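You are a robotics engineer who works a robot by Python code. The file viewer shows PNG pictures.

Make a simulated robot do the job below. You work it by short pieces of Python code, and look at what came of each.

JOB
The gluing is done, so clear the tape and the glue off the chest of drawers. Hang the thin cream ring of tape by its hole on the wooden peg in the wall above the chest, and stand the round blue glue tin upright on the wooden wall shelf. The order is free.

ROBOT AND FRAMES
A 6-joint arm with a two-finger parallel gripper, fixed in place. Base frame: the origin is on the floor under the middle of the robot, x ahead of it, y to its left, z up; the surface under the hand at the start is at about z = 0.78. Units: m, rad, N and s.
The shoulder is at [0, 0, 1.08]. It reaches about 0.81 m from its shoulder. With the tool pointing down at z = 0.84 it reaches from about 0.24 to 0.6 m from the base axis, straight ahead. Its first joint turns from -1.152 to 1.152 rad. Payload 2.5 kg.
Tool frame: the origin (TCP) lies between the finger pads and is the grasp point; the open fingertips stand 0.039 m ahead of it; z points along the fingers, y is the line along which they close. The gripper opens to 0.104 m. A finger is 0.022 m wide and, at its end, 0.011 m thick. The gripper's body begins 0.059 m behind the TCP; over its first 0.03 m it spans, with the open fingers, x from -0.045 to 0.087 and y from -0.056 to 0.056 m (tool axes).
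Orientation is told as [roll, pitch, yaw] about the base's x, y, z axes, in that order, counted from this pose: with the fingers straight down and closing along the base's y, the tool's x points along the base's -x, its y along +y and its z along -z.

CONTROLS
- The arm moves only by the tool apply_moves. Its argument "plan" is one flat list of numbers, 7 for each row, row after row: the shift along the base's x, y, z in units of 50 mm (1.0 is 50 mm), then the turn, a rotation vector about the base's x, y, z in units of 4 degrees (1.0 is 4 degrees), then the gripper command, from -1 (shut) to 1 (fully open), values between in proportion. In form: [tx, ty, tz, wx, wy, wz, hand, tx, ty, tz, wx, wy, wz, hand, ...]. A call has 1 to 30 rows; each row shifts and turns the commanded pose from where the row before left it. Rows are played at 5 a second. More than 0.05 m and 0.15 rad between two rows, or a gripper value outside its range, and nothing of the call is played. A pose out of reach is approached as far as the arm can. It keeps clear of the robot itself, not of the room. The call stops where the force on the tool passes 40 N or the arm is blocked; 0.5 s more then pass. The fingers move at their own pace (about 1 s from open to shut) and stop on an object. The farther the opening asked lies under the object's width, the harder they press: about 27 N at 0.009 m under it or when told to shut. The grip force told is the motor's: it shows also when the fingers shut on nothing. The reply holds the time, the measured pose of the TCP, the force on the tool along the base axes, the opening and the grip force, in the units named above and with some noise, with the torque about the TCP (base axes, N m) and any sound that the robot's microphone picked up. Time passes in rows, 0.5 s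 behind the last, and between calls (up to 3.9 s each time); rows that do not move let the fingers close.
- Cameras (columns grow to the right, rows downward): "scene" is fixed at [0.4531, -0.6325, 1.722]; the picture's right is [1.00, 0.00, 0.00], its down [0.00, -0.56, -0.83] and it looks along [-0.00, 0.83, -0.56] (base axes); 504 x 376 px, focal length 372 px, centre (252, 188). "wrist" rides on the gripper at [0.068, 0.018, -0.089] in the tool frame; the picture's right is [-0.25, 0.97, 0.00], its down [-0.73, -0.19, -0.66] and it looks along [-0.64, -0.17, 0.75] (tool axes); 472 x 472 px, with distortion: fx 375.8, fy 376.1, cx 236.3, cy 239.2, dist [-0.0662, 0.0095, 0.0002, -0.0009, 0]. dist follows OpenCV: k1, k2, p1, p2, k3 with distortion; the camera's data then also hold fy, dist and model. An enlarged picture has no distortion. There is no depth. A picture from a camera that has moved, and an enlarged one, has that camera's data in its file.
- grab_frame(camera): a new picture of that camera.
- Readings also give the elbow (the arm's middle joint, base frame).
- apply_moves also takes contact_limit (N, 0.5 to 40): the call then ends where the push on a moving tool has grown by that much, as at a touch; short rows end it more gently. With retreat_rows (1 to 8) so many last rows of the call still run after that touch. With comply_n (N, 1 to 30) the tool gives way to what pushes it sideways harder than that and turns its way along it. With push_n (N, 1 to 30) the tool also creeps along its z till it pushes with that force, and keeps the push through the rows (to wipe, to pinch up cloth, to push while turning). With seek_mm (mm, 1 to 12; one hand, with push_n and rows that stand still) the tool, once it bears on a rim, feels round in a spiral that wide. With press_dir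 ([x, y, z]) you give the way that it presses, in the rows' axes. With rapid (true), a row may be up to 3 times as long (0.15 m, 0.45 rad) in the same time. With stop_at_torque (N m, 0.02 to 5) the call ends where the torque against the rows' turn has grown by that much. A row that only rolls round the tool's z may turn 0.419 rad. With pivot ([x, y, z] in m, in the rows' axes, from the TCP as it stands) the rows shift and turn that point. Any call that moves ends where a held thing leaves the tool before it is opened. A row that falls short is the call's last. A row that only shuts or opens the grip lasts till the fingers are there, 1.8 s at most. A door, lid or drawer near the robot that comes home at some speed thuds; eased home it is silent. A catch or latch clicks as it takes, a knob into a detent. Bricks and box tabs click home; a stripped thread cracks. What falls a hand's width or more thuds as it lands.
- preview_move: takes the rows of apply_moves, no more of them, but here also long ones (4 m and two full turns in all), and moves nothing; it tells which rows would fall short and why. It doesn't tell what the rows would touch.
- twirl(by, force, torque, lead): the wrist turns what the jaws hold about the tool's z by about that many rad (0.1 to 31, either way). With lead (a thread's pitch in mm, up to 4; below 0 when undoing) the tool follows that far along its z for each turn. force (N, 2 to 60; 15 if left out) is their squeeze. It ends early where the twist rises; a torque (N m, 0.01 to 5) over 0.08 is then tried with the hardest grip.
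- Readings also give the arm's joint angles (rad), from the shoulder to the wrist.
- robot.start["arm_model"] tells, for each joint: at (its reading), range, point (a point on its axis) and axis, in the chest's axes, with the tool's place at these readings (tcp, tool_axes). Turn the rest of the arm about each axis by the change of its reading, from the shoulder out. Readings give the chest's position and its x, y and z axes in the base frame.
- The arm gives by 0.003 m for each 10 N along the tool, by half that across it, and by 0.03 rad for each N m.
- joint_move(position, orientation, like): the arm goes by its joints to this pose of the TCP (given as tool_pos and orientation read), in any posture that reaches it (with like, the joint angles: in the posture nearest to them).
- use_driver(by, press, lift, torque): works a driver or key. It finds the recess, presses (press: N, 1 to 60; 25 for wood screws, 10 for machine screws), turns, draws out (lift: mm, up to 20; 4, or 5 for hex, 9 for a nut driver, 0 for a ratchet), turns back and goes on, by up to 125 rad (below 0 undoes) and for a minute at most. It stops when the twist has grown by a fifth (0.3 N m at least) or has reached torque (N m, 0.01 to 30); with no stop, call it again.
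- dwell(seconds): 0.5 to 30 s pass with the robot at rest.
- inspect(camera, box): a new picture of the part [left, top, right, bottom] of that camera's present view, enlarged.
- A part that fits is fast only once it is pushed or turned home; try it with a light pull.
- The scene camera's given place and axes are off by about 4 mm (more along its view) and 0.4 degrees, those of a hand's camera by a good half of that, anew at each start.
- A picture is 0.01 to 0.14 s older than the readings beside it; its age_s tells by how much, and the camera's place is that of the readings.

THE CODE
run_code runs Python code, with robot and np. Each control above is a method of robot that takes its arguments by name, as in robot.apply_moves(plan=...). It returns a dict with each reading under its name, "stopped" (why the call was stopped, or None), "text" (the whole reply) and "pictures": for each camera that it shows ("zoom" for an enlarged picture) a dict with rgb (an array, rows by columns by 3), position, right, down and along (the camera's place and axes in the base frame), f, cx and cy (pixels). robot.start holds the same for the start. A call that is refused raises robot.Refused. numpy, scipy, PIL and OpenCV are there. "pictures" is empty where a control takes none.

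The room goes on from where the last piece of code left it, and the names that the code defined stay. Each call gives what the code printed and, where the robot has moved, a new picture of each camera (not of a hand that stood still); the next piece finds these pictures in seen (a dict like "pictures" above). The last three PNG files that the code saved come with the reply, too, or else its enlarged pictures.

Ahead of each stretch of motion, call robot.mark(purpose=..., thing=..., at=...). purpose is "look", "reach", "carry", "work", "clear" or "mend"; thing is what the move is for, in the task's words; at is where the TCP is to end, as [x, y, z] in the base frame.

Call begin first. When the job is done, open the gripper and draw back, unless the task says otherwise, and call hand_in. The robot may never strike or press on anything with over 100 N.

Request:
begin()

```text
The code runs in /workdir/runs/start0.
t: 0.0
tool_pos: [0.2365, 0.0553, 1.2818]
orientation: [0.0, 0.002, -0.002]
ft_force: [-0.3, 0.3, 0.1]
moment: [0.02, 0.01, 0.0]
opening: 0.1039
finger_force: 0.1
joint angles: [-0.232, -0.133, 0.0, 1.506, -0.782, 2.21, -0.55]
elbow: [-0.0166, -0.0017, 1.4126]
chest position: [0.0009, -0.0009, 1.0797]
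chest axes: [[1.0, 0.0, 0.0], [0.0, 1.0, 0.0], [0.0, 0.0, 1.0]]
at 0 s; pictures: scene, wrist
```

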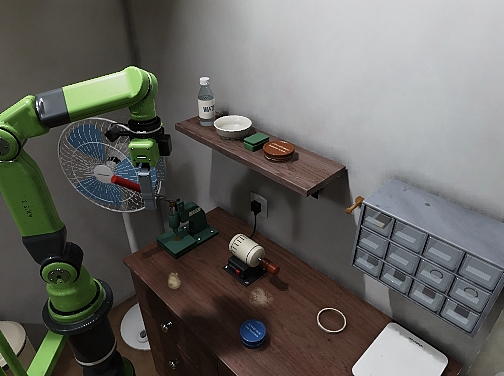

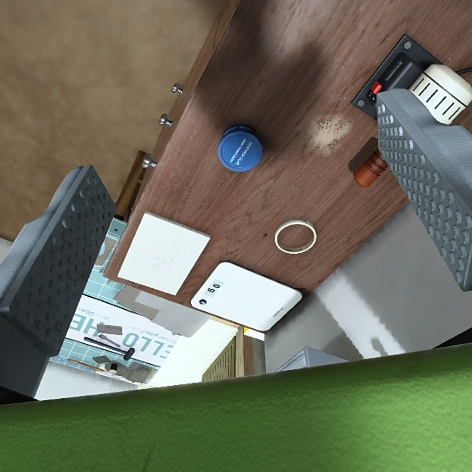

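```python
print(robot.start.keys())
print(robot.start['arm_model'])
for k,v in robot.start['pictures'].items():
    print(k,{a:b for a,b in v.items() if a!='rgb'})
from PIL import Image
Z={}
def zoom(cam,box,name):
    r=robot.inspect(camera=cam,box=box)
    p=r['pictures']['zoom']; Z[name]=p
    Image.fromarray(p['rgb']).save(name+'.png')
    print(name,p['rgb'].shape,{a:b for a,b in p.items() if a!='rgb'})
    return p
zoom('scene',[160,60,380,230],'shelf')
zoom('scene',[320,175,400,235],'peg')
zoom('scene',[220,285,360,370],'things')
```

```text
dict_keys(['stopped', 'text', 't', 'tool_pos', 'orientation', 'ft_force', 'moment', 'opening', 'finger_force', 'joint angles', 'elbow', 'chest position', 'chest axes', 'pictures', 'arm_model'])
{'at': [-0.23213, -0.13299, 0.0, 1.50535, -0.78243, 2.20959, -0.55048], 'range': [[-1.11701, 1.11701], [-1.46608, 2.05949], [0.0, 0.0], [0.03491, 2.56563], [-2.86234, 2.86234], [-2.86234, 2.86234], [-3.00197, 3.00197]], 'point': [[0.0, 0.0, -0.115], [0.0, 0.0, 0.0], [-0.0128, -0.003, 0.0981], [-0.0162, -0.0038, 0.3307], [0.061, 0.0144, 0.3746], [0.2362, 0.0558, 0.4107], [0.2362, 0.0558, 0.3467]], 'axis': [[0.0, 0.0, -1.0], [-0.23, 0.9732, 0.0], [0.0, 0.0, 0.0], [-0.23, 0.9732, 0.0], [0.9541, 0.2255, 0.197], [0.453, 0.7381, -0.5], [0.0, 0.0003, -1.0]], 'slides': [False, False, False, False, False, False, False], 'tcp': [0.2362, 0.0559, 0.2022], 'tool_axes': [[-1.0, 0.0, 0.0], [0.0, 1.0, 0.0002], [0.0, 0.0003, -1.0]]}
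scene {'position': array([ 0.4531, -0.6325,  1.722 ]), 'right': array([1.e+00, 6.e-04, 0.e+00]), 'down': array([ 3.000e-04, -5.577e-01, -8.301e-01]), 'along': array([-5.000e-04,  8.301e-01, -5.577e-01]), 'f': 372.0, 'cx': 252.0, 'cy': 188.0, 'age_s': 0.034}
wrist {'position': array([0.1693, 0.0741, 1.3719]), 'right': array([ 2.535e-01,  9.673e-01, -6.000e-04]), 'down': array([ 0.7301, -0.191 ,  0.6561]), 'along': array([ 0.6346, -0.1668, -0.7547]), 'f': 375.8, 'cx': 236.3, 'cy': 239.2, 'fy': 376.1, 'dist': array([-0.0662,  0.0095,  0.0002, -0.0009,  0.    ]), 'model': 'radial', 'age_s': 0.028}
shelf (376, 504, 3) {'position': array([ 0.4531, -0.6325,  1.722 ]), 'right': array([1.e+00, 6.e-04, 0.e+00]), 'down': array([ 3.000e-04, -5.577e-01, -8.301e-01]), 'along': array([-5.000e-04,  8.301e-01, -5.577e-01]), 'f': 822.9, 'cx': 212.2, 'cy': 283.1, 'age_s': 0.034}
peg (376, 504, 3) {'position': array([ 0.4531, -0.6325,  1.722 ]), 'right': array([1.e+00, 6.e-04, 0.e+00]), 'down': array([ 3.000e-04, -5.577e-01, -8.301e-01]), 'along': array([-5.000e-04,  8.301e-01, -5.577e-01]), 'f': 2331.4, 'cx': -424.8, 'cy': 81.5, 'age_s': 0.034}
things (376, 504, 3) {'position': array([ 0.4531, -0.6325,  1.722 ]), 'right': array([1.e+00, 6.e-04, 0.e+00]), 'down': array([ 3.000e-04, -5.577e-01, -8.301e-01]), 'along': array([-5.000e-04,  8.301e-01, -5.577e-01]), 'f': 1339.3, 'cx': 115.2, 'cy': -300.8, 'age_s': 0.034}
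at 0 s; pictures: shelf.png, peg.png, things.png
```

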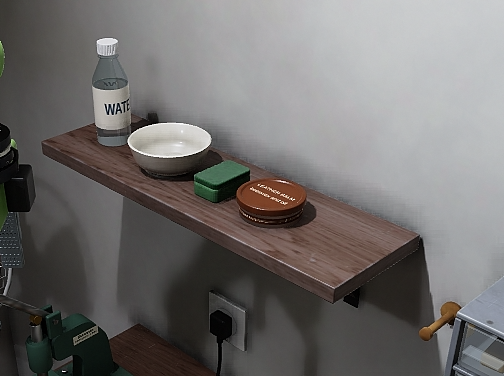

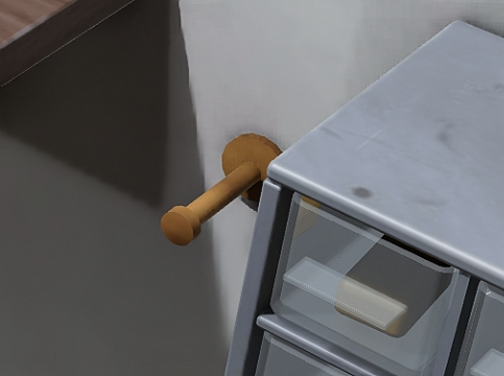

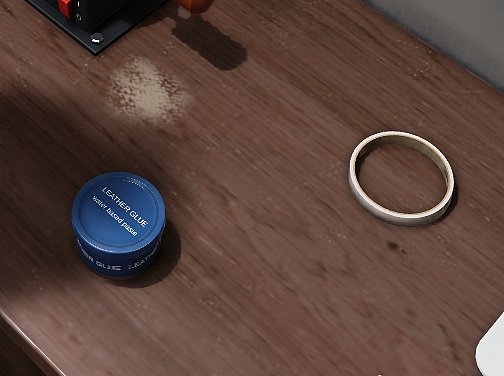

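```python
import cv2
S0=robot.start['pictures']['scene']; W0=robot.start['pictures']['wrist']
zoom('wrist',[200,105,280,185],'w_tin')
zoom('wrist',[255,197,335,277],'w_ring')
zoom('wrist',[240,200,472,400],'w_wall')
```

```text
w_tin (472, 472, 3) {'position': array([0.1693, 0.0741, 1.3719]), 'right': array([ 2.535e-01,  9.673e-01, -6.000e-04]), 'down': array([ 0.7301, -0.191 ,  0.6561]), 'along': array([ 0.6346, -0.1668, -0.7547]), 'f': 2183.0, 'cx': 213.7, 'cy': 786.8, 'age_s': 0.028}
w_ring (472, 472, 3) {'position': array([0.1693, 0.0741, 1.3719]), 'right': array([ 2.535e-01,  9.673e-01, -6.000e-04]), 'down': array([ 0.7301, -0.191 ,  0.6561]), 'along': array([ 0.6346, -0.1668, -0.7547]), 'f': 2199.3, 'cx': -109.3, 'cy': 248.7, 'age_s': 0.028}
w_wall (472, 472, 3) {'position': array([0.1693, 0.0741, 1.3719]), 'right': array([ 2.535e-01,  9.673e-01, -6.000e-04]), 'down': array([ 0.7301, -0.191 ,  0.6561]), 'along': array([ 0.6346, -0.1668, -0.7547]), 'f': 733.8, 'cx': -7.3, 'cy': 112.2, 'age_s': 0.028}
at 0 s; pictures: w_tin.png, w_ring.png, w_wall.png
```

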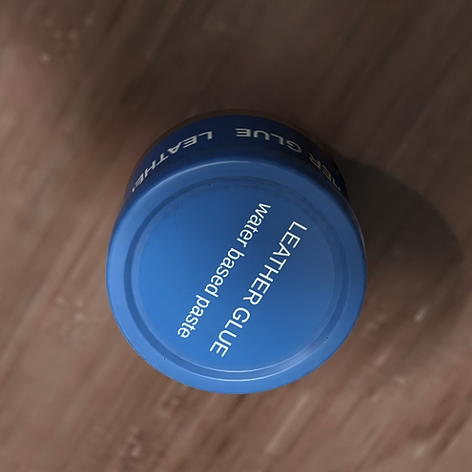

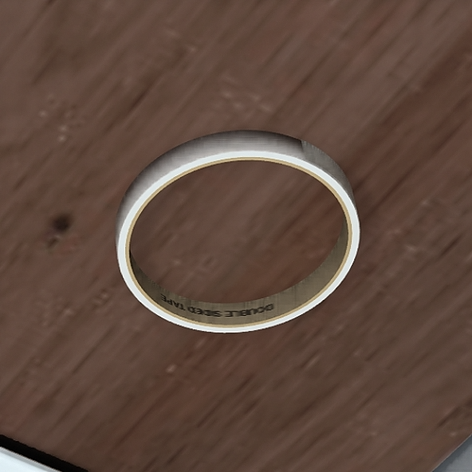

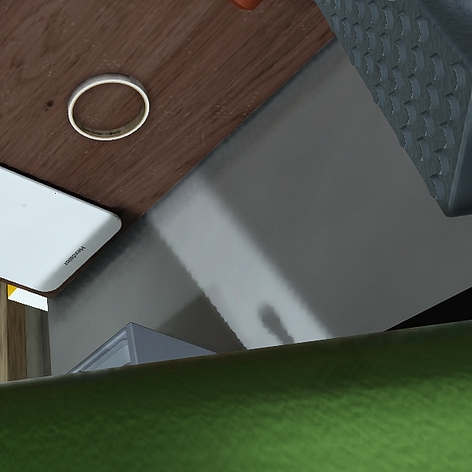

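```python
zoom('scene',[218,308,290,362],'s_tin')
zoom('scene',[296,294,368,348],'s_ring')
zoom('scene',[290,150,504,350],'s_cab')
```

```text
s_tin (376, 504, 3) {'position': array([ 0.4531, -0.6325,  1.722 ]), 'right': array([1.e+00, 6.e-04, 0.e+00]), 'down': array([ 3.000e-04, -5.577e-01, -8.301e-01]), 'along': array([-5.000e-04,  8.301e-01, -5.577e-01]), 'f': 2590.5, 'cx': 238.1, 'cy': -835.6, 'age_s': 0.034}
s_ring (376, 504, 3) {'position': array([ 0.4531, -0.6325,  1.722 ]), 'right': array([1.e+00, 6.e-04, 0.e+00]), 'down': array([ 3.000e-04, -5.577e-01, -8.301e-01]), 'along': array([-5.000e-04,  8.301e-01, -5.577e-01]), 'f': 2590.5, 'cx': -305.0, 'cy': -738.1, 'age_s': 0.034}
s_cab (376, 504, 3) {'position': array([ 0.4531, -0.6325,  1.722 ]), 'right': array([1.e+00, 6.e-04, 0.e+00]), 'down': array([ 3.000e-04, -5.577e-01, -8.301e-01]), 'along': array([-5.000e-04,  8.301e-01, -5.577e-01]), 'f': 699.4, 'cx': 30.2, 'cy': 71.4, 'age_s': 0.034}
at 0 s; pictures: s_tin.png, s_ring.png, s_cab.png
```

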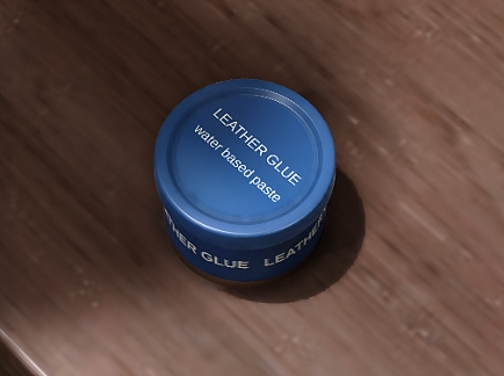

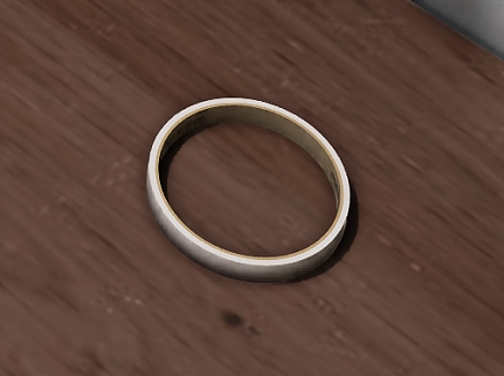

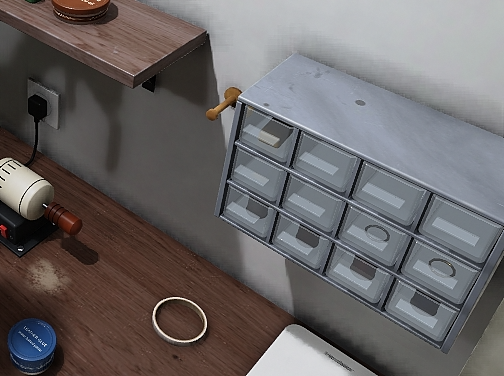

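```python
np.set_printoptions(precision=4,suppress=True)
def ray(p,u,v):
    if 'dist' in p and p.get('dist') is not None:
        K=np.array([[p['f'],0,p['cx']],[0,p.get('fy',p['f']),p['cy']],[0,0,1]])
        x,y=cv2.undistortPoints(np.array([[[u,v]]],float),K,np.array(p['dist'],float))[0,0]
    else:
        x=(u-p['cx'])/p['f']; y=(v-p['cy'])/p['f']
    d=p['along']+x*p['right']+y*p['down']
    return np.array(p['position']),d/np.linalg.norm(d)
def onz(p,u,v,z):
    o,d=ray(p,u,v); return o+d*(z-o[2])/d[2]
def onplane(p,u,v,n,c):
    o,d=ray(p,u,v); return o+d*(c-o@n)/(d@n)
def tri(*obs):
    A=np.zeros((3,3));b=np.zeros(3);R=[]
    for p,u,v in obs:
        o,d=ray(p,u,v);M=np.eye(3)-np.outer(d,d);A+=M;b+=M@o;R.append((o,M))
    X=np.linalg.solve(A,b)
    return X,[round(float(np.linalg.norm(M@(X-o))),4) for o,M in R]
def proj(p,X):
    X=np.atleast_2d(X)-p['position']
    z=X@p['along'];x=X@p['right']/z;y=X@p['down']/z
    if 'dist' in p and p.get('dist') is not None:
        k1,k2,p1,p2,k3=p['dist'];r2=x*x+y*y;s=1+k1*r2+k2*r2*r2
        x,y=x*s+2*p1*x*y+p2*(r2+2*x*x),y*s+p1*(r2+2*y*y)+2*p2*x*y
    return np.c_[p['cx']+p['f']*x,p['cy']+p.get('fy',p['f'])*y]
print('tin top',tri((Z['s_tin'],245,158),(Z['w_tin'],237,278)))
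print('tin L',tri((Z['s_tin'],214,114),(Z['w_tin'],293,223)))
print('ring top',tri((Z['s_ring'],249,181),(Z['w_ring'],238,242)))
print('knot',tri((Z['s_ring'],232,319),(Z['w_ring'],61,224)))
for z in (0.78,):
    print('back edge',[onz(S0,u,v,z) for u,v in [(217,207),(300,258),(390,317)]])
    print('front edge',[onz(S0,u,v,z) for u,v in [(123,260),(236,375)]])
    print('front edge w',[onz(W0,u,v,z) for u,v in [(240,0),(103,276)]])
    print('back edge w',[onz(Z['w_wall'],u,v,z) for u,v in [(334,40),(145,213),(50,297)]])
```

```text
tin top (array([0.4556, 0.0054, 0.8153]), [0.0002, 0.0002])
tin L (array([0.4429, 0.0246, 0.8166]), [0.0, 0.0])
ring top (array([0.6884, 0.0631, 0.7861]), [0.0012, 0.0012])
knot (array([0.672 , 0.0036, 0.7773]), [0.0011, 0.0011])
back edge [array([0.3046, 0.6257, 0.78  ]), array([0.6228, 0.3245, 0.78  ]), array([0.8659, 0.0771, 0.78  ])]
front edge [array([-0.0022,  0.3142,  0.78  ]), array([ 0.4112, -0.1014,  0.78  ])]
front edge w [array([0.2493, 0.0582, 0.78  ]), array([ 0.6979, -0.382 ,  0.78  ])]
back edge w [array([0.6609, 0.2921, 0.78  ]), array([0.8706, 0.081 , 0.78  ]), array([ 1.011 , -0.0658,  0.78  ])]
at 0 s; pictures: none, as the robot has not moved
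```

```python
zoom('scene',[290,150,370,210],'s_shelfend')
zoom('scene',[335,235,415,295],'s_cabbot')
zoom('wrist',[270,315,350,395],'w_cab')
print('cab corner',tri((Z['s_cab'],218,215),(Z['w_wall'],131,322)))
```

```text
s_shelfend (376, 504, 3) {'position': array([ 0.4531, -0.6325,  1.722 ]), 'right': array([1.    , 0.0006, 0.    ]), 'down': array([ 0.0003, -0.5577, -0.8301]), 'along': array([-0.0005,  0.8301, -0.5577]), 'f': 2331.4, 'cx': -236.8, 'cy': 238.1, 'age_s': 0.034}
s_cabbot (376, 504, 3) {'position': array([ 0.4531, -0.6325,  1.722 ]), 'right': array([1.    , 0.0006, 0.    ]), 'down': array([ 0.0003, -0.5577, -0.8301]), 'along': array([-0.0005,  0.8301, -0.5577]), 'f': 2331.4, 'cx': -518.8, 'cy': -294.5, 'age_s': 0.034}
w_cab (472, 472, 3) {'position': array([0.1693, 0.0741, 1.3719]), 'right': array([ 0.2535,  0.9673, -0.0006]), 'down': array([ 0.7301, -0.191 ,  0.6561]), 'along': array([ 0.6346, -0.1668, -0.7547]), 'f': 2149.0, 'cx': -192.0, 'cy': -434.4, 'age_s': 0.028}
cab corner (array([0.7089, 0.0502, 1.028 ]), [0.0004, 0.0004])
at 0 s; pictures: s_shelfend.png, s_cabbot.png, w_cab.png
```

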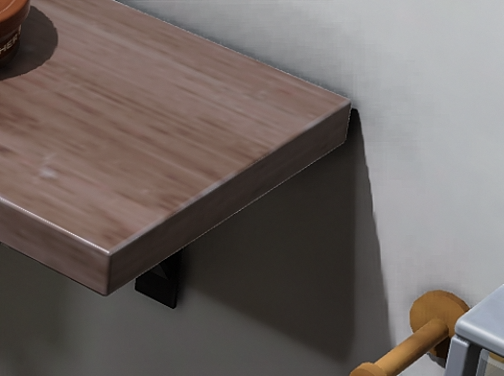

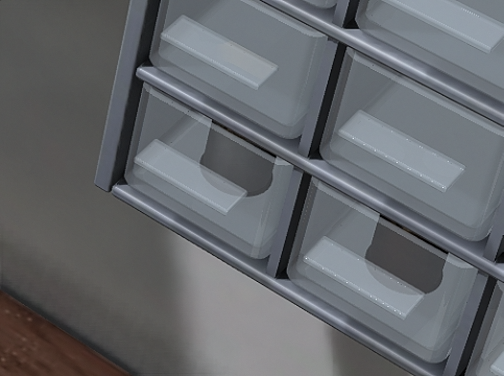

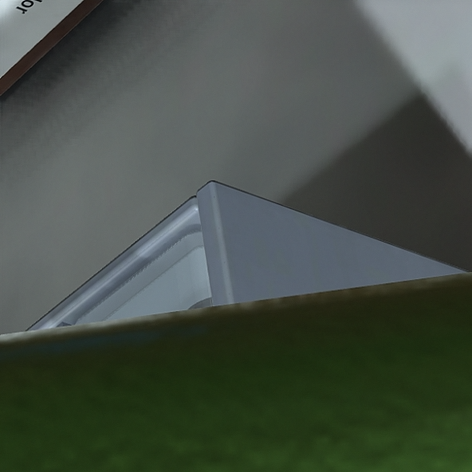

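```python
C,e=tri((Z['s_cabbot'],95,183),(Z['w_cab'],212,181));print(C,e)
# wall direction from shelf front edge
a=onz(Z['shelf'],42,142,1.15);b=onz(Z['shelf'],333,289,1.15);print(np.degrees(np.arctan2(*(b-a)[[1,0]])))
a=onz(Z['s_shelfend'],109,254,1.15);b=onz(Z['s_shelfend'],351,100,1.15);print(np.degrees(np.arctan2(*(b-a)[[1,0]])))
a=onz(Z['peg'],268,168,1.15);b=onz(Z['peg'],457,20,1.15);print(np.degrees(np.arctan2(*(b-a)[[1,0]])))
A=np.radians(45.2); n=np.array([np.cos(A),np.sin(A),0]); t=np.array([-np.sin(A),np.cos(A),0]); ez=np.array([0,0,1.])
Wm=np.array([n,t,ez])
w=lambda X:Wm@X
print('cab bot corner',w(C))
T=onplane(Z['peg'],268,168,n,C@n);print('cab top',w(T))
Bk=onz(Z['peg'],457,20,T[2]);print('cab top back',w(Bk))
wall=Bk@n
Sb=onplane(Z['s_shelfend'],351,100,n,wall);print('shelf back',w(Sb),Sb)
print('shelf front R',w(onz(Z['s_shelfend'],109,254,Sb[2])),'front L',w(onz(Z['shelf'],42,142,Sb[2])))
Pb=onplane(Z['peg'],251,160,n,wall-0.005);print('peg base',w(Pb),Pb)
Pt=onplane(Z['peg'],177,228,t,Pb@t);print('peg tip',w(Pt),Pt)
print('balm',w(onz(Z['shelf'],271,195,Sb[2]+0.025)),w(onz(Z['shelf'],307,197,Sb[2]+0.025)))
print('tin',w(np.array([0.4556, 0.0054, 0.8153])),'ring',w(np.array([0.6884, 0.0631, 0.7861])))
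print('back edge',w(np.array([0.8659, 0.0771, 0.78  ])))
```

```text
[0.7038 0.0496 1.0305] [0.0014, 0.0014]
-45.14290318291109
44.7968344876125
45.08817060200809
cab bot corner [ 0.5311 -0.4645  1.0305]
cab top [ 0.5311 -0.4637  1.2258]
cab top back [ 0.6723 -0.464   1.2258]
shelf back [ 0.6723 -0.3309  1.2058] [0.7085 0.2438 1.2058]
shelf front R [ 0.5032 -0.3297  1.2058] front L [0.5051 0.2263 1.2058]
peg base [ 0.6673 -0.3927  1.1235] [0.7488 0.1968 1.1235]
peg tip [ 0.6103 -0.3927  1.117 ] [0.7087 0.1564 1.117 ]
balm [ 0.5844 -0.1629  1.2308] [ 0.6125 -0.1989  1.2308]
tin [ 0.3249 -0.3195  0.8153] ring [ 0.5298 -0.444   0.7861]
back edge [ 0.6649 -0.5601  0.78  ]
at 0 s; pictures: none, as the robot has not moved
```

```python
from scipy.spatial.transform import Rotation as Rot, Slerp
from scipy.optimize import least_squares
AM=robot.start['arm_model']; q0=np.array(AM['at']); CH=np.array([0,0,1.08])
PT=np.array(AM['point']); AX=np.array(AM['axis']); RG=np.array(AM['range'])
def fk(q,allp=False):
    R=np.eye(3);p=np.zeros(3);pts=[]
    for i in range(7):
        pts.append(R@PT[i]+p+CH)
        if i==2: continue
        Ri=Rot.from_rotvec(AX[i]/np.linalg.norm(AX[i])*(q[i]-q0[i])).as_matrix()
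        p=p+R@(PT[i]-Ri@PT[i]);R=R@Ri
    P=R@np.array(AM['tcp'])+p+CH; RR=R@np.array(AM['tool_axes']).T
    return (P,RR,pts) if allp else (P,RR)
IDX=[0,1,3,4,5,6]
def ik(P,R,qi):
    def f(x):
        q=np.zeros(7);q[IDX]=x;p,r=fk(q)
        return np.r_[p-P,0.2*Rot.from_matrix(r@R.T).as_rotvec(),1e-4*(x-np.array(qi)[IDX])]
    s=least_squares(f,np.clip(np.array(qi)[IDX],RG[IDX,0]+1e-4,RG[IDX,1]-1e-4),bounds=(RG[IDX,0],RG[IDX,1]))
    q=np.zeros(7);q[IDX]=s.x;return q,np.linalg.norm(s.fun[:6])
R0=np.diag([-1.,1,-1])
def Rt(yaw,tilt,roll=0):
    return (Rot.from_euler('z',yaw,degrees=True)*Rot.from_euler('y',-tilt,degrees=True)).as_matrix()@R0@Rot.from_euler('z',roll,degrees=True).as_matrix()
def Rread(r): return Rot.from_euler('xyz',r['orientation']).as_matrix()@R0
zoom('scene',[90,110,210,220],'s_hand')
zoom('wrist',[0,150,200,410],'w_fl')
zoom('wrist',[330,70,472,300],'w_fr')
# sizes
def circ(p,pts,z):
    X=np.array([onz(p,u,v,z) for u,v in pts])[:,:2]
    s=least_squares(lambda c:np.linalg.norm(X-c[:2],axis=1)-c[2],np.r_[X.mean(0),0.04]);return s.x,np.abs(s.fun).max()
print('ring',circ(Z['w_ring'],[(117,245),(360,230),(240,151),(235,333)],0.788),circ(Z['s_ring'],[(148,168),(350,195),(235,97),(263,265)],0.788))
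print('tin',circ(Z['w_tin'],[(107,275),(367,275),(237,394),(237,161)],0.815),circ(Z['s_tin'],[(154,158),(336,158),(245,79),(245,238)],0.815))
for u,v in [(78,167),(92,165),(115,205),(377,95),(379,143),(400,89)]:
    o,d=ray(W0,u,v); Rr=Rread(robot.start); o=Rr.T@(o-robot.start['tool_pos']); d=Rr.T@d
    y=-0.052 if u<236 else 0.052
    print((u,v),o+d*(y-o[1])/d[1])
```

```text
s_hand (376, 504, 3) {'position': array([ 0.4531, -0.6325,  1.722 ]), 'right': array([1.    , 0.0006, 0.    ]), 'down': array([ 0.0003, -0.5577, -0.8301]), 'along': array([-0.0005,  0.8301, -0.5577]), 'f': 1271.7, 'cx': 600.7, 'cy': 266.6, 'age_s': 0.034}
w_fl (472, 472, 3) {'position': array([0.1693, 0.0741, 1.3719]), 'right': array([ 0.2535,  0.9673, -0.0006]), 'down': array([ 0.7301, -0.191 ,  0.6561]), 'along': array([ 0.6346, -0.1668, -0.7547]), 'f': 659.4, 'cx': 444.6, 'cy': 161.0, 'age_s': 0.028}
w_fr (472, 472, 3) {'position': array([0.1693, 0.0741, 1.3719]), 'right': array([ 0.2535,  0.9673, -0.0006]), 'down': array([ 0.7301, -0.191 ,  0.6561]), 'along': array([ 0.6346, -0.1668, -0.7547]), 'f': 743.1, 'cx': -29.2, 'cy': 348.3, 'age_s': 0.028}
ring (array([0.6896, 0.0635, 0.0424]), np.float64(4.896427203779363e-05)) (array([0.687 , 0.0619, 0.0419]), np.float64(0.0001694034644113343))
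tin (array([0.4571, 0.0051, 0.0363]), np.float64(0.00023445731011200593)) (array([0.4555, 0.0063, 0.0363]), np.float64(4.635960353575885e-05))
(78, 167) [ 0.0169 -0.052   0.025 ]
(92, 165) [ 0.0122 -0.052   0.0342]
(115, 205) [-0.0071 -0.052   0.0343]
(377, 95) [0.0139 0.052  0.031 ]
(379, 143) [-0.0032  0.052   0.03  ]
(400, 89) [0.0238 0.052  0.009 ]
at 0 s; pictures: s_hand.png, w_fl.png, w_fr.png
```

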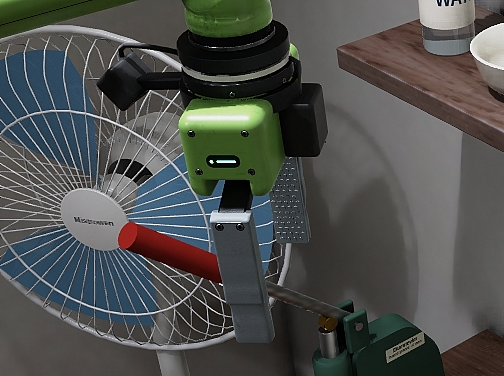

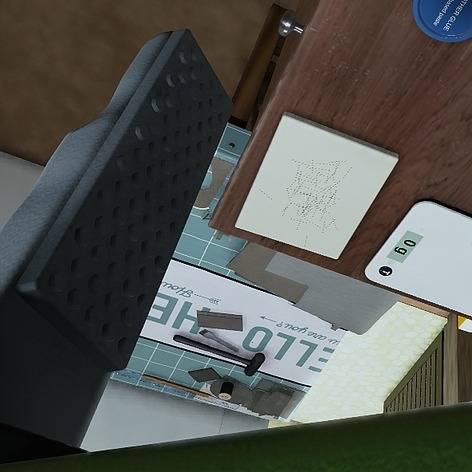

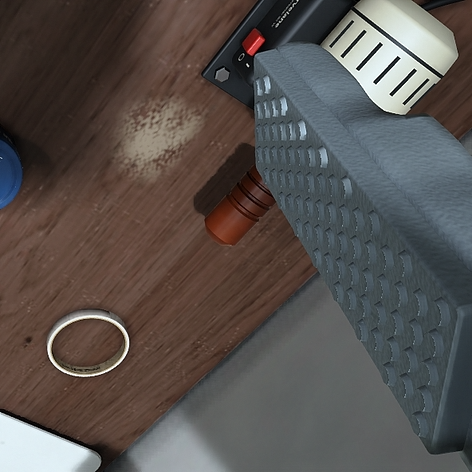

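```python
Rr=Rread(robot.start)
for nm,y,pts in [('w_fl',-0.052,[(188,30),(233,105),(125,368),(35,290)]),('w_fr',0.052,[(254,56),(256,166),(432,450),(449,303)])]:
    for u,v in pts:
        o,d=ray(Z[nm],u,v); o=Rr.T@(o-robot.start['tool_pos']); d=Rr.T@d
        print(nm,(u,v),o+d*(y-o[1])/d[1])
tp=np.array(robot.start['tool_pos'])
for nm,(u,v),y in [('tipL',(236,342),-0.063),('tipR',(273,342),-0.063),('far tip',(310,243),0.052),('far tip',(276,243),0.052),('fing top',(212,212),-0.066),('fing top',(251,212),-0.066),('cam',(97,88),0.018),('cam',(125,110),0.018),('cam',(128,52),0.018),('bodyL',(190,195),-0.05),('bodyR',(275,195),-0.05),('box',(320,155),-0.02),('flange',(180,60),0),('flange',(292,60),0)]:
    X=onplane(Z['s_hand'],u,v,np.array([0,1.,0]),tp[1]+y);print(nm,Rr.T@(X-tp))
b=lambda N,T,z:N*n+T*t+z*ez
for nm,P,R,qi in [('tin',np.array([0.44,0.0055,0.82]),Rt(0,40),[0,.9,0,2.2,0,-.7,0]),('shelf',b(0.55,-0.278,1.25)-0.016*np.array([.96,.28,0]),Rt(16,40),[-.3,.6,0,.8,0,1,0]),('ring',np.array([0.675,0.061,0.82]),Rt(5,27),[0,1.3,0,.8,0,.7,0]),('peg',b(0.61,-0.39,1.1),Rt(35,90),[0,.9,0,1.4,0,-.7,0])]:
    print(nm,P,ik(P,R,qi))
```

```text
w_fl (188, 30) [ 0.0123 -0.052   0.0339]
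w_fl (233, 105) [-0.0084 -0.052   0.0344]
w_fl (125, 368) [-0.0083 -0.052  -0.0343]
w_fl (35, 290) [ 0.0127 -0.052  -0.035 ]
w_fr (254, 56) [0.014  0.052  0.0315]
w_fr (256, 166) [-0.0058  0.052   0.0308]
w_fr (432, 450) [-0.0053  0.052  -0.0359]
w_fr (449, 303) [ 0.0138  0.052  -0.0335]
tipL [ 0.0084 -0.063   0.0357]
tipR [-0.0144 -0.063   0.0356]
far tip [-0.0149  0.052   0.0372]
far tip [0.0087 0.052  0.0373]
fing top [ 0.0063 -0.066  -0.06  ]
fing top [-0.016  -0.066  -0.0601]
cam [ 0.0919  0.0178 -0.0972]
cam [ 0.0778  0.0178 -0.0823]
cam [ 0.068   0.0179 -0.1211]
bodyL [ 0.023  -0.05   -0.0618]
bodyR [-0.0265 -0.0499 -0.0619]
box [-0.0484 -0.0199 -0.0719]
flange [ 0.0312 -0.0001 -0.1242]
flange [-0.0346  0.0001 -0.1243]
tin [0.44   0.0055 0.82  ] (array([-0.0177,  0.9481,  0.    ,  2.2132,  0.2358, -0.8357,  0.219 ]), np.float64(3.8773180117935716e-08))
shelf [0.5694 0.1899 1.25  ] (array([-0.3341,  0.5806,  0.    ,  0.8347, -0.3738,  1.209 , -0.2694]), np.float64(6.269107446729519e-08))
ring [0.675 0.061 0.82 ] (array([-0.0905,  1.4145,  0.    ,  0.6288, -0.1909,  0.7281, -0.1833]), np.float64(6.830779420822243e-08))
peg [0.7066 0.158  1.1   ] (array([-0.0716,  1.0302,  0.    ,  1.1258, -0.5877, -0.902 ,  0.8968]), np.float64(1.8178323665873357e-07))
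at 0 s; pictures: none, as the robot has not moved
```

```python
from scipy.interpolate import CubicSpline, PchipInterpolator
last=robot.start
def cur(): return np.array(last['tool_pos']),Rread(last)
def curq(): return np.array(last['joint angles'])
def resample(Ps,Rs,step=0.04,ang=0.11,acc=0.3,v0=0.0,v1=0.0):
    Ps=np.array(Ps);Rs=Rot.from_matrix(np.array(Rs))
    d=np.maximum(np.linalg.norm(np.diff(Ps,axis=0),axis=1)/step,(Rs[1:]*Rs[:-1].inv()).magnitude()/ang)+1e-9
    s=np.r_[0,np.cumsum(d)];L=s[-1]
    ss=np.linspace(0,L,2001);sm=(ss[1:]+ss[:-1])/2
    v=np.minimum(1,np.minimum(np.sqrt(v0**2+2*acc*sm),np.sqrt(v1**2+2*acc*(L-sm))))
    tt=np.r_[0,np.cumsum(np.diff(ss)/v)];N=int(np.ceil(tt[-1]))
    sk=np.clip(np.interp(np.linspace(0,tt[-1],N+1),tt,ss),0,L)
    return np.c_[[np.interp(sk,s,Ps[:,i]) for i in range(3)]].T,Slerp(s,Rs)(sk).as_matrix()
def torows(P,R,g):
    N=len(P)-1; g=np.broadcast_to(g,(N,)) if np.ndim(g)==0 or len(g)==N else np.linspace(g[0],g[1],N+1)[1:]
    return [list((P[i+1]-P[i])/0.05)+list(np.degrees(Rot.from_matrix(R[i+1]@R[i].T).as_rotvec())/4)+[float(g[i])] for i in range(N)]
def flat(rows): return [float(x) for r in rows for x in r]
def bez(cp,m=120):
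    cp=np.array(cp,float);u=np.linspace(0,1,m)[:,None];k=len(cp)-1
    from math import comb
    return sum(comb(k,i)*u**i*(1-u)**(k-i)*cp[i] for i in range(k+1))
def go(rows,**k):
    global last
    last=robot.apply_moves(plan=flat(rows),**k);print(last['text']);return last
def line(P1,R1=None,**k):
    P0,R0_=cur();R1=R0_ if R1 is None else R1
    return resample([P0,P1],[R0_,R1],**k)
def jpath(qs,Pend=None,Rend=None):
    F=[fk(q) for q in qs];Ps=np.array([f[0] for f in F]);Rs=np.array([f[1] for f in F])
    P0,Rc=cur();u=np.linspace(1,0,len(Ps))
    Ps=Ps+u[:,None]*(P0-Ps[0]);dv=Rot.from_matrix(Rc@Rs[0].T).as_rotvec()
    Rs=np.array([Rot.from_rotvec(dv*a).as_matrix()@r for a,r in zip(u,Rs)])
    return Ps,Rs
gcmd=lambda o:o/0.104*2-1
TIN=np.array([0.4563,0.0057,0.815]);TILT=40
Rg=Rt(0.7,TILT);Pg=np.array([TIN[0]-0.014,0.0055,0.820])
Ppre=Pg+np.array([-0.03,0,0.065])
qpre,e=ik(Ppre,Rg,[0,.9,0,2.2,0.2,-.7,0.2]);print(qpre,e)
qs=np.linspace(curq(),qpre,100)
P,R=resample(*jpath(qs),step=0.045)
for p,r in zip(P,R):print(p,r[:,2])
rows=torows(P,R,1.0)
print(robot.preview_move(plan=flat(rows)))
```

```text
[-0.0136  0.7087  0.      2.3755  0.1944 -0.7447  0.1928] 1.2652715838448708e-08
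[0.2365 0.0553 1.2818] [-0.002  0.    -1.   ]
[0.2415 0.054  1.2773] [ 0.0012 -0.0081 -1.    ]
[0.2551 0.0508 1.2646] [ 0.0111 -0.0285 -0.9995]
[0.2769 0.0464 1.243 ] [ 0.0306 -0.0553 -0.998 ]
[0.3047 0.0419 1.2128] [ 0.0622 -0.0782 -0.995 ]
[0.3315 0.039  1.1798] [ 0.1005 -0.0875 -0.9911]
[0.356  0.0375 1.145 ] [ 0.1439 -0.0837 -0.986 ]
[0.378  0.0371 1.1085] [ 0.1925 -0.0687 -0.9789]
[0.3971 0.0371 1.0704] [ 0.2468 -0.0451 -0.968 ]
[0.4127 0.0369 1.0308] [ 0.3086 -0.0163 -0.951 ]
[0.4239 0.035  0.9897] [ 0.3806  0.0122 -0.9246]
[0.429  0.0298 0.9497] [ 0.4625  0.0312 -0.886 ]
[0.4268 0.0215 0.9179] [ 0.5404  0.0324 -0.8408]
[0.4206 0.0133 0.8983] [ 0.5971  0.0223 -0.8019]
[0.4148 0.0076 0.8883] [ 0.6308  0.0121 -0.7759]
[0.4123 0.0055 0.885 ] [ 0.6427  0.0079 -0.766 ]
{'stopped': None, 'text': 'every row is in reach', 'every row is in reach': '', 'pictures': {}}
at 0 s; pictures: scene, wrist
```

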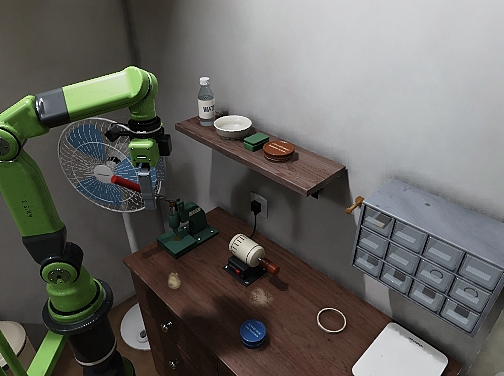

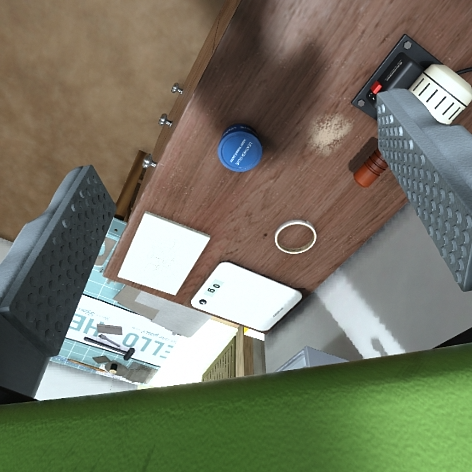

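```python
robot.mark(purpose='reach',thing='round blue glue tin',at=[float(x) for x in Pg])
r=go(rows)
W1=r['pictures']['wrist'];print({a:b_ for a,b_ in W1.items() if a!='rgb'})
print(proj(W1,TIN),proj(W1,[0.6884,0.063,0.787]))
```

```text
t: 3.4
tool_pos: [0.4103, 0.0059, 0.8854]
orientation: [0.001, -0.7, 0.008]
ft_force: [0.7, -0.2, 0.8]
moment: [0.01, -0.03, 0.03]
opening: 0.1039
finger_force: 0.1
joint angles: [-0.016, 0.707, 0.0, 2.381, 0.197, -0.75, 0.197]
elbow: [0.2383, 0.002, 1.3134]
joints allow a turn about the tool's z of: [2.793, -3.142]
chest position: [0.0009, -0.0009, 1.0797]
chest axes: [[1.0, 0.0, 0.0], [0.0, 1.0, 0.0], [0.0, 0.0, 1.0]]
Traceback (most recent call last):
  File "code10", line 4, in <module>
    W1=r['pictures']['wrist'];print({a:b_ for a,b_ in W1.items() if a!='rgb'})
       ~~~~~~~~~~~~~^^^^^^^^^
KeyError: 'wrist'
at 3 s; pictures: scene, wrist
```

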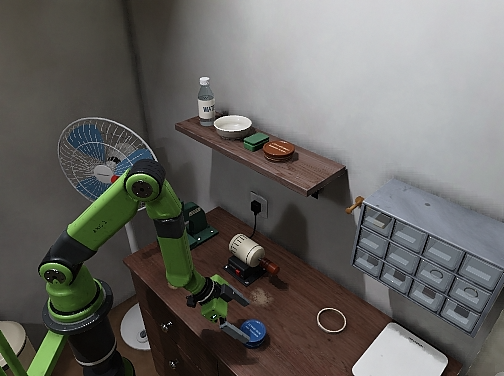

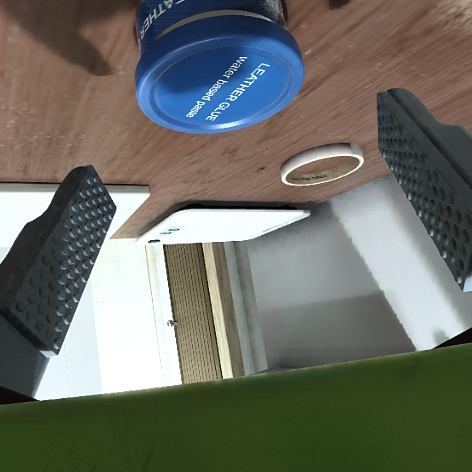

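```python
W1=seen['wrist'];print({a:b_ for a,b_ in W1.items() if a!='rgb'})
print(proj(W1,TIN),proj(W1,[0.6884,0.063,0.787]))
def overlay(p,curves,name,sc=2):
    im=cv2.resize(np.ascontiguousarray(p['rgb']),None,fx=sc,fy=sc,interpolation=cv2.INTER_CUBIC)
    for X in curves:
        for u,v in proj(p,X):
            if abs(u)<3000 and abs(v)<3000: cv2.circle(im,(int(round(u*sc)),int(round(v*sc))),1,(255,0,0),-1)
    Image.fromarray(im).save(name+'.png')
def hc(c,r,z): a=np.linspace(0,2*np.pi,60);return np.c_[c[0]+r*np.cos(a),c[1]+r*np.sin(a),np.full(60,z)]
zoom('wrist',[272,115,372,215],'w1_ring')
zoom('wrist',[125,0,315,190],'w1_tin')
overlay(W1,[hc(TIN,0.0363,0.815),hc([0.6884,0.063],0.042,0.787)],'ov')
```

```text
{'position': array([0.3015, 0.0228, 0.9103]), 'right': array([0.1834, 0.9693, 0.1638]), 'down': array([ 0.1371, -0.1902,  0.9721]), 'along': array([ 0.9734, -0.1558, -0.1678]), 'f': 375.8, 'cx': 236.3, 'cy': 239.2, 'fy': 376.1, 'dist': array([-0.0662,  0.0095,  0.0002, -0.0009,  0.    ]), 'model': 'radial', 'age_s': 0.042}
[[227.9129  89.4254]] [[321.9576 168.0399]]
w1_ring (472, 472, 3) {'position': array([0.3015, 0.0228, 0.9103]), 'right': array([0.1834, 0.9693, 0.1638]), 'down': array([ 0.1371, -0.1902,  0.9721]), 'along': array([ 0.9734, -0.1558, -0.1678]), 'f': 1732.2, 'cx': -164.7, 'cy': 582.6, 'age_s': 0.042}
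w1_tin (472, 472, 3) {'position': array([0.3015, 0.0228, 0.9103]), 'right': array([0.1834, 0.9693, 0.1638]), 'down': array([ 0.1371, -0.1902,  0.9721]), 'along': array([ 0.9734, -0.1558, -0.1678]), 'f': 897.2, 'cx': 275.8, 'cy': 589.4, 'age_s': 0.042}
at 3 s; pictures: w1_ring.png, w1_tin.png, ov.png
```

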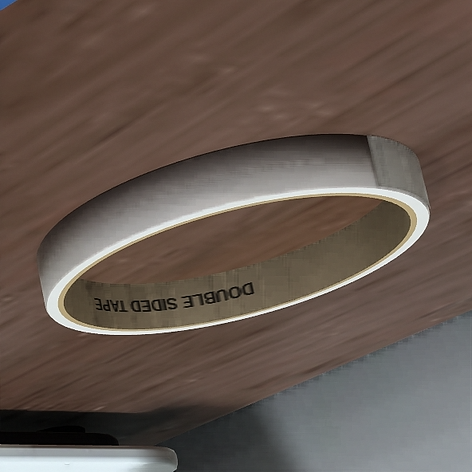

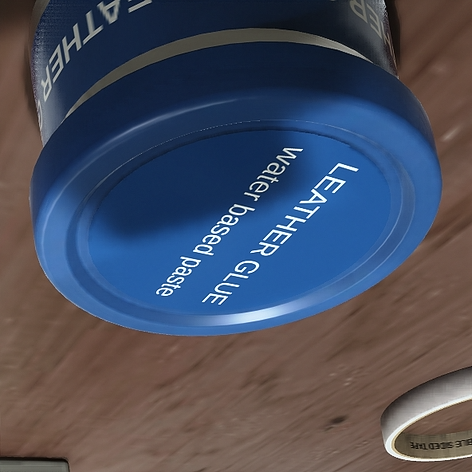

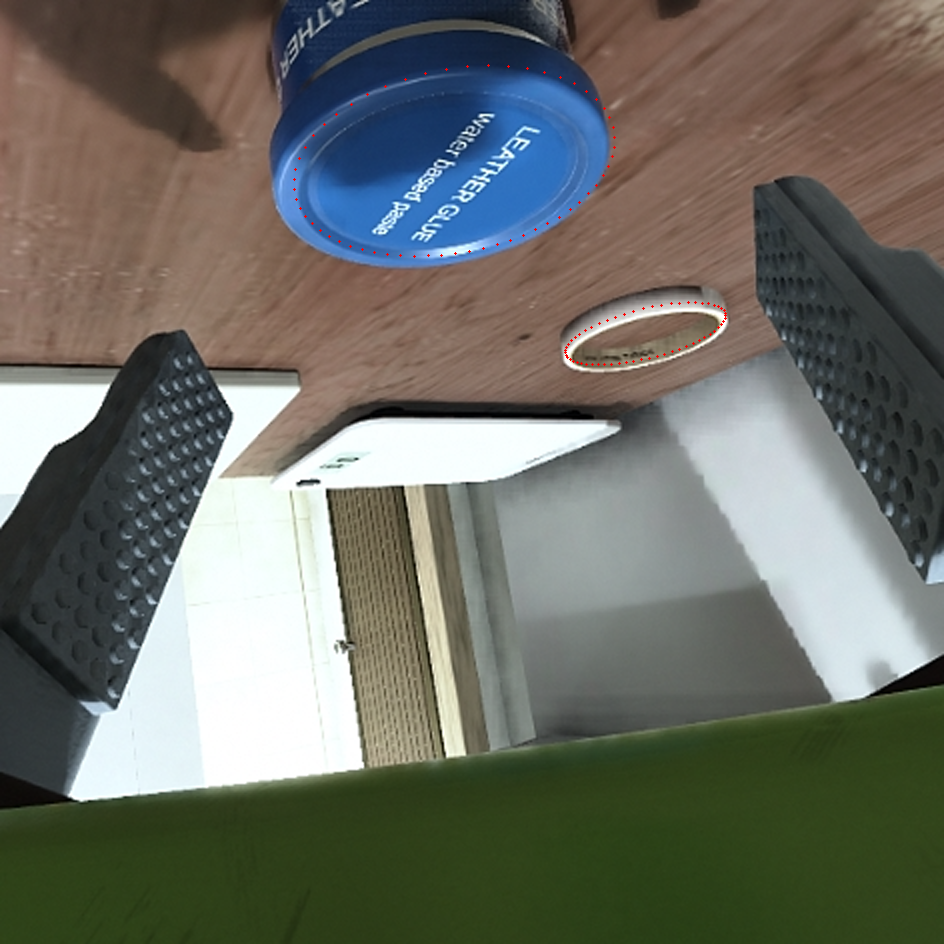

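```python
# bundle adjustment: camera-frame offsets for each of the two cameras
def corr(p,d):
    Rc=np.c_[p['right'],p['down'],p['along']]
    Rn=Rc@Rot.from_rotvec(d[3:]).as_matrix()
    q=dict(p);q['position']=p['position']+Rc@d[:3];q['right'],q['down'],q['along']=Rn.T;return q
iss=lambda p:abs(p['position'][2]-1.722)<1e-3
OBS={'L':[(Z['s_tin'],213.5,114),(Z['w_tin'],291,221),(Z['w1_tin'],335,162)],
 'w':[(Z['s_tin'],198,128.5),(Z['w_tin'],264,209),(Z['w1_tin'],292,152)],
 'e':[(Z['s_tin'],276,198),(Z['w_tin'],183,332),(Z['w1_tin'],163,292)],
 'knot':[(Z['s_ring'],232,319),(Z['w_ring'],61,224),(W1,262,168.5)],
 'cab':[(Z['s_cabbot'],95,183),(Z['w_cab'],212,181)],
 'seam':[(Z['w_ring'],303,161),(Z['w1_ring'],377,187)]}
RINGOBS=[(Z['w_ring'],[(117,245),(360,230),(240,151),(235,333)]),(Z['s_ring'],[(148,168),(350,195),(235,97),(263,265)]),(Z['w1_ring'],[(46,305),(430,214),(355,186),(125,336),(240,203),(240,319)])]
PADS=[('w_fl',-1,[(188,30),(233,105),(125,368),(35,290)]),('w_fr',1,[(254,56),(256,166),(432,450),(449,303)])]
def bundle():
    names=list(OBS)
    x0=np.r_[np.zeros(12),0.6884,0.063,0.788,0.042,0.0105,0.034,-0.035,np.concatenate([tri(*OBS[k])[0] for k in names])]
    def f(x):
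        ds,dw=x[:6],x[6:12];c=lambda p:corr(p,ds if iss(p) else dw)
        res=list(ds/np.array([.003,.003,.005,.005,.005,.005]))+list(dw/np.array([.002,.002,.003,.003,.003,.003]))
        for i,k in enumerate(names):
            X=x[19+3*i:22+3*i]
            for p,u,v in OBS[k]:
                sg=np.hypot(1.0,p['f']*(0.0004 if iss(p) else np.hypot(0.001,0.0004/np.linalg.norm(X-p['position']))))
                res+=list((proj(c(p),X)[0]-[u,v])/sg)
        for p,pts in RINGOBS:
            for u,v in pts: res.append((np.linalg.norm(onz(c(p),u,v,x[14])[:2]-x[12:14])-x[15])/0.0008)
        for nm,s,pts in PADS:
            for (u,v),(a,zz) in zip(pts,[(1,x[17]),(-1,x[17]),(-1,x[18]),(1,x[18])]):
                X=tp+Rr@np.array([a*x[16],s*0.052,zz]);res+=list((proj(c(Z[nm]),X)[0]-[u,v])/4)
        return np.array(res)
    s=least_squares(f,x0,x_scale=0.001);x=s.x
    print('cost',s.cost,len(s.fun),'ds',x[:6],'dw',x[6:12],'ring',x[12:16],'pad',x[16:19])
    out={k:x[19+3*i:22+3*i] for i,k in enumerate(names)}
    for k in names:print(k,out[k],w(out[k]))
    return x,out
X,PTS=bundle()
cc=lambda p:corr(p,X[:6] if iss(p) else X[6:12])
zt=PTS['L'][2]
print(circ(cc(Z['w_tin']),[(107,275),(367,275),(237,394),(237,161)],zt),circ(cc(Z['s_tin']),[(154,158),(336,158),(245,79),(245,238)],zt))
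p=cc(Z['w1_ring']);o,d=ray(p,367,136);S=PTS['seam'];k=np.linalg.norm((S-o)[:2])/np.linalg.norm(d[:2]);print('seam bottom',o+k*d)
```

```text
cost 11.894753189433475 74 ds [-0.0005  0.0008  0.0013  0.0003 -0.0026 -0.0031] dw [ 0.0011  0.0003  0.0044  0.002  -0.0055  0.0031] ring [0.6836 0.0599 0.7923 0.0417] pad [ 0.0104  0.0362 -0.0312]
L [0.4407 0.0225 0.8189] [ 0.3265 -0.2968  0.8189]
w [0.4349 0.0162 0.8191] [ 0.3179 -0.2972  0.8191]
e [ 0.4657 -0.0153  0.8192] [ 0.3172 -0.3412  0.8192]
knot [0.6683 0.0013 0.7807] [ 0.4719 -0.4733  0.7807]
cab [0.6997 0.0473 1.0318] [ 0.5266 -0.4631  1.0318]
seam [0.6522 0.0874 0.7921] [ 0.5216 -0.4012  0.7921]
(array([0.4547, 0.0038, 0.0358]), np.float64(0.0002511158125290472)) (array([0.4535, 0.0035, 0.0361]), np.float64(4.250664907389651e-05))
seam bottom [0.6521 0.0879 0.7812]
at 3 s; pictures: none, as the robot has not moved
```

```python
TIN=np.array([0.4542,0.0037,0.8195])
Pg=np.array([TIN[0]-0.014,0.0036,0.8235])
P,R=line(Pg,Rg,step=0.02,acc=0.3)
r=go(torows(P,R,1.0))
if r['stopped'] is None and np.linalg.norm(cur()[0]-Pg)<0.005:
    r=go([[0]*6+[gcmd(0.060)]]*2)
```

```text
t: 5.1
tool_pos: [0.4423, 0.0044, 0.8237]
orientation: [0.001, -0.7, 0.01]
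ft_force: [-0.1, 0.8, 0.5]
moment: [0.0, -0.02, 0.0]
opening: 0.1039
finger_force: 0.2
joint angles: [-0.005, 0.937, 0.0, 2.208, 0.206, -0.819, 0.215]
elbow: [0.2822, 0.0031, 1.2518]
joints allow a turn about the tool's z of: [2.793, -3.142]
chest position: [0.0009, -0.0009, 1.0797]
chest axes: [[1.0, 0.0, 0.0], [0.0, 1.0, 0.0], [0.0, 0.0, 1.0]]
t: 6.3
tool_pos: [0.4424, 0.0041, 0.8237]
orientation: [-0.001, -0.699, 0.018]
ft_force: [0.2, 0.7, -0.2]
mean force: [0.03, 0.27, 0.16]
moment: [-0.03, -0.04, -0.02]
opening: 0.0743
finger_force: 27.2
joint angles: [-0.002, 0.937, 0.0, 2.208, 0.197, -0.819, 0.215]
elbow: [0.2815, 0.0017, 1.2515]
joints allow a turn about the tool's z of: [2.793, -3.142]
chest position: [0.0009, -0.0009, 1.0797]
chest axes: [[1.0, 0.0, 0.0], [0.0, 1.0, 0.0], [0.0, 0.0, 1.0]]
at 6 s; pictures: scene, wrist
```

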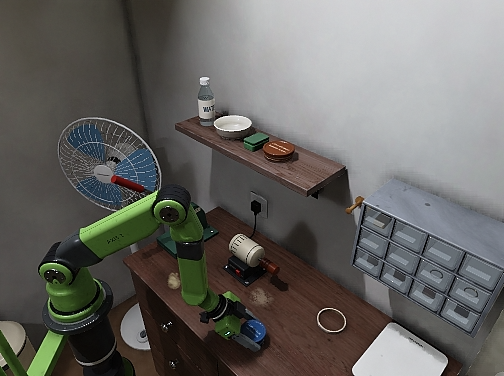

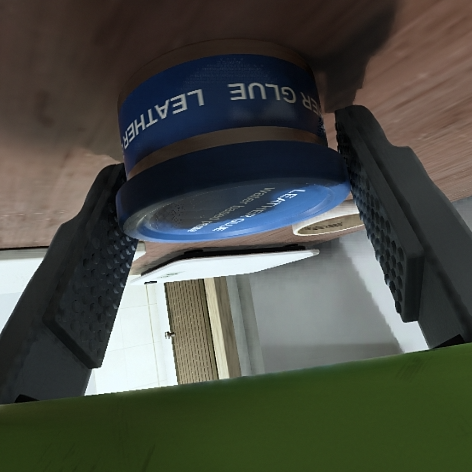

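```python
cmd=[Ppre+(Pg-np.array([0.4103,0.0059,0.8854])),cur()[1]]
def go(rows,**k):
    global last
    last=robot.apply_moves(plan=flat(rows),**k)
    for r_ in rows:
        cmd[0]=cmd[0]+np.array(r_[:3])*0.05;cmd[1]=Rot.from_rotvec(np.radians(np.array(r_[3:6])*4)).as_matrix()@cmd[1]
    if last['stopped']: cmd[0],cmd[1]=cur()
    print('\n'.join(l for l in last['text'].split('\n') if not l.startswith(('chest','joints allow'))),'\nstopped',last['stopped'],'cmd',cmd[0]);return last
def line(P1,R1=None,**k):
    return resample([cmd[0],P1],[cmd[1],cmd[1] if R1 is None else R1],**k)
C=PTS['cab']
for nm,p1,p2 in [('shelf',(42,142),(333,289)),('s_shelfend',(109,254),(351,100)),('peg',(268,168),(457,20))]:
    a_=onz(cc(Z[nm]),*p1,1.2);b_=onz(cc(Z[nm]),*p2,1.2);print(np.degrees(np.arctan2(*(b_-a_)[[1,0]])))
T=onplane(cc(Z['peg']),268,168,n,C@n);print('cab top',w(T))
Bk=onz(cc(Z['peg']),457,20,T[2]);wall=Bk@n;print('cab top back',w(Bk))
Sb=onplane(cc(Z['s_shelfend']),351,100,n,wall);print('shelf back',w(Sb),Sb)
print('shelf front R',w(onz(cc(Z['s_shelfend']),109,254,Sb[2])),'front L',w(onz(cc(Z['shelf']),42,142,Sb[2])))
Pb=onplane(cc(Z['peg']),251,160,n,wall-0.005);print('peg base',w(Pb),Pb)
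bc,_=circ(cc(Z['shelf']),[(236,193),(307,197),(271,178),(272,211)],Sb[2]+0.025);print('balm',w(np.r_[bc[:2],0]),bc[2])
print('chest back edge',w(onz(cc(S0),390,317,0.78)))
az1=45.2-np.degrees(np.arctan2(0.277,0.55))
r0=np.hypot(*cmd[0][:2]);a0=np.degrees(np.arctan2(cmd[0][1],cmd[0][0]))
cy=bez([[r0,a0,cmd[0][2]],[r0-0.005,a0,1.05],[0.42,az1,1.30],[0.545,az1,1.29]])
Ps=np.c_[cy[:,0]*np.cos(np.radians(cy[:,1])),cy[:,0]*np.sin(np.radians(cy[:,1])),cy[:,2]]
Rs=[Rt(a,40) for a in cy[:,1]]
P,R=resample(Ps,Rs,step=0.042,acc=0.25)
q=curq()
for p_,r_ in zip(P,R):
    q,e=ik(p_,r_,q);print(w(p_),'tin front n %.3f bottom %.3f'%(p_@n+0.049,p_[2]-0.044),q,round(e,4))
rows=torows(P,R,gcmd(0.060));print(robot.preview_move(plan=flat(rows))['text'])
```

```text
-44.87984474388028
45.067177616770586
45.34463094796218
cab top [ 0.5266 -0.4625  1.2278]
cab top back [ 0.6671 -0.4621  1.2278]
shelf back [ 0.6671 -0.3296  1.2075] [0.704  0.2412 1.2075]
shelf front R [ 0.4988 -0.3292  1.2075] front L [0.4981 0.2232 1.2075]
peg base [ 0.6621 -0.3913  1.1259] [0.7442 0.1941 1.1259]
balm [ 0.5812 -0.1617  0.    ] 0.04491220289648358
chest back edge [ 0.6645 -0.557   0.78  ]
[ 0.3139 -0.3115  0.8231] tin front n 0.363 bottom 0.779 [-0.007   0.9384  0.      2.2087  0.2135 -0.8189  0.2137] 0.0
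[ 0.3138 -0.3114  0.829 ] tin front n 0.363 bottom 0.785 [-0.007   0.9187  0.      2.2161  0.2093 -0.8044  0.2096] 0.0
[ 0.3138 -0.3109  0.845 ] tin front n 0.363 bottom 0.801 [-0.0079  0.8646  0.      2.2342  0.1974 -0.7619  0.1977] 0.0
[ 0.3144 -0.3093  0.8712] tin front n 0.363 bottom 0.827 [-0.0115  0.7757  0.      2.2574  0.1761 -0.6847  0.1764] 0.0
[ 0.3164 -0.3059  0.9075] tin front n 0.365 bottom 0.864 [-0.0202  0.6533  0.      2.2754  0.1432 -0.5625  0.1436] 0.0
[ 0.3202 -0.3006  0.9485] tin front n 0.369 bottom 0.904 [-0.0349  0.5197  0.      2.2749  0.1022 -0.4065  0.1029] 0.0
[ 0.3255 -0.294   0.9891] tin front n 0.374 bottom 0.945 [-0.0541  0.3969  0.      2.252   0.0589 -0.2376  0.0602] 0.0
[ 0.3322 -0.2864  1.0293] tin front n 0.381 bottom 0.985 [-0.0772  0.2897  0.      2.2073  0.0129 -0.0621  0.018 ] 0.0
[ 0.3403 -0.278   1.069 ] tin front n 0.389 bottom 1.025 [-0.1038  0.2021  0.      2.1417 -0.0274  0.1148 -0.0302] 0.0
[ 0.35   -0.269   1.1083] tin front n 0.399 bottom 1.064 [-0.1335  0.1366  0.      2.0563 -0.0723  0.2894 -0.0734] 0.0
[ 0.3615 -0.2596  1.147 ] tin front n 0.411 bottom 1.103 [-0.166   0.0946  0.      1.9511 -0.1163  0.4601 -0.117 ] 0.0
[ 0.3754 -0.2501  1.1849] tin front n 0.424 bottom 1.141 [-0.2011  0.0778  0.      1.8252 -0.1604  0.6266 -0.1609] 0.0
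[ 0.3927 -0.2412  1.2215] tin front n 0.442 bottom 1.177 [-0.238   0.0891  0.      1.6749 -0.2054  0.7898 -0.2058] 0.0
[ 0.4155 -0.2342  1.2554] tin front n 0.464 bottom 1.211 [-0.2755  0.1357  0.      1.4923 -0.252   0.9511 -0.2523] 0.0
[ 0.4426 -0.2325  1.2794] tin front n 0.492 bottom 1.235 [-0.305   0.2177  0.      1.2955 -0.294   1.0888 -0.2942] 0.0
[ 0.4665 -0.237   1.2889] tin front n 0.516 bottom 1.245 [-0.3187  0.3045  0.      1.1365 -0.3219  1.1762 -0.322 ] 0.0
[ 0.4815 -0.2426  1.2903] tin front n 0.530 bottom 1.246 [-0.322   0.3649  0.      1.0401 -0.3363  1.2202 -0.3365] 0.0
[ 0.4868 -0.2451  1.29  ] tin front n 0.536 bottom 1.246 [-0.3222  0.3875  0.      1.006  -0.341   1.2344 -0.3412] 0.0
every row is in reach
at 6 s; pictures: scene, wrist
```

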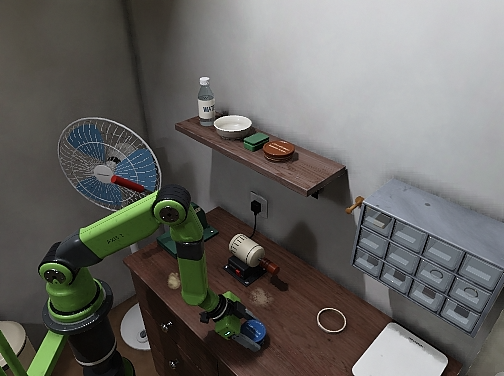

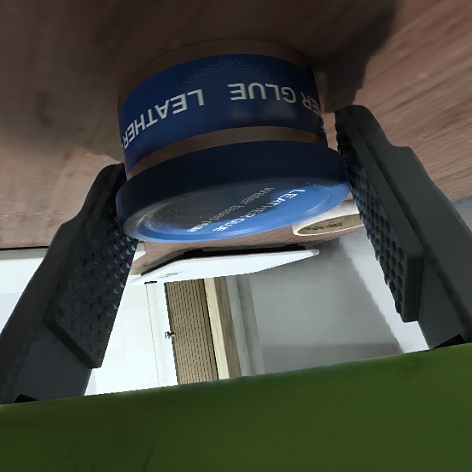

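```python
Ptin=b(0.553,-0.277,1.2075)
Pplace=Ptin-0.012*np.array([np.cos(np.radians(az1)),np.sin(np.radians(az1)),0])+ez*0.0437
robot.mark(purpose='carry',thing='round blue glue tin',at=[float(x) for x in Pplace])
Wg=seen['wrist']
r=go(rows)
```

```text
t: 10.1
tool_pos: [0.516, 0.1735, 1.2888]
orientation: [-0.003, -0.702, 0.338]
ft_force: [0.3, 0.5, -1.2]
moment: [0.01, 0.02, 0.01]
opening: 0.0743
finger_force: 27.3
joint angles: [-0.323, 0.38, 0.0, 1.023, -0.33, 1.22, -0.351]
elbow: [0.1391, 0.0483, 1.3769] 
stopped None cmd [0.5169 0.1726 1.29  ]
at 10 s; pictures: scene, wrist
```

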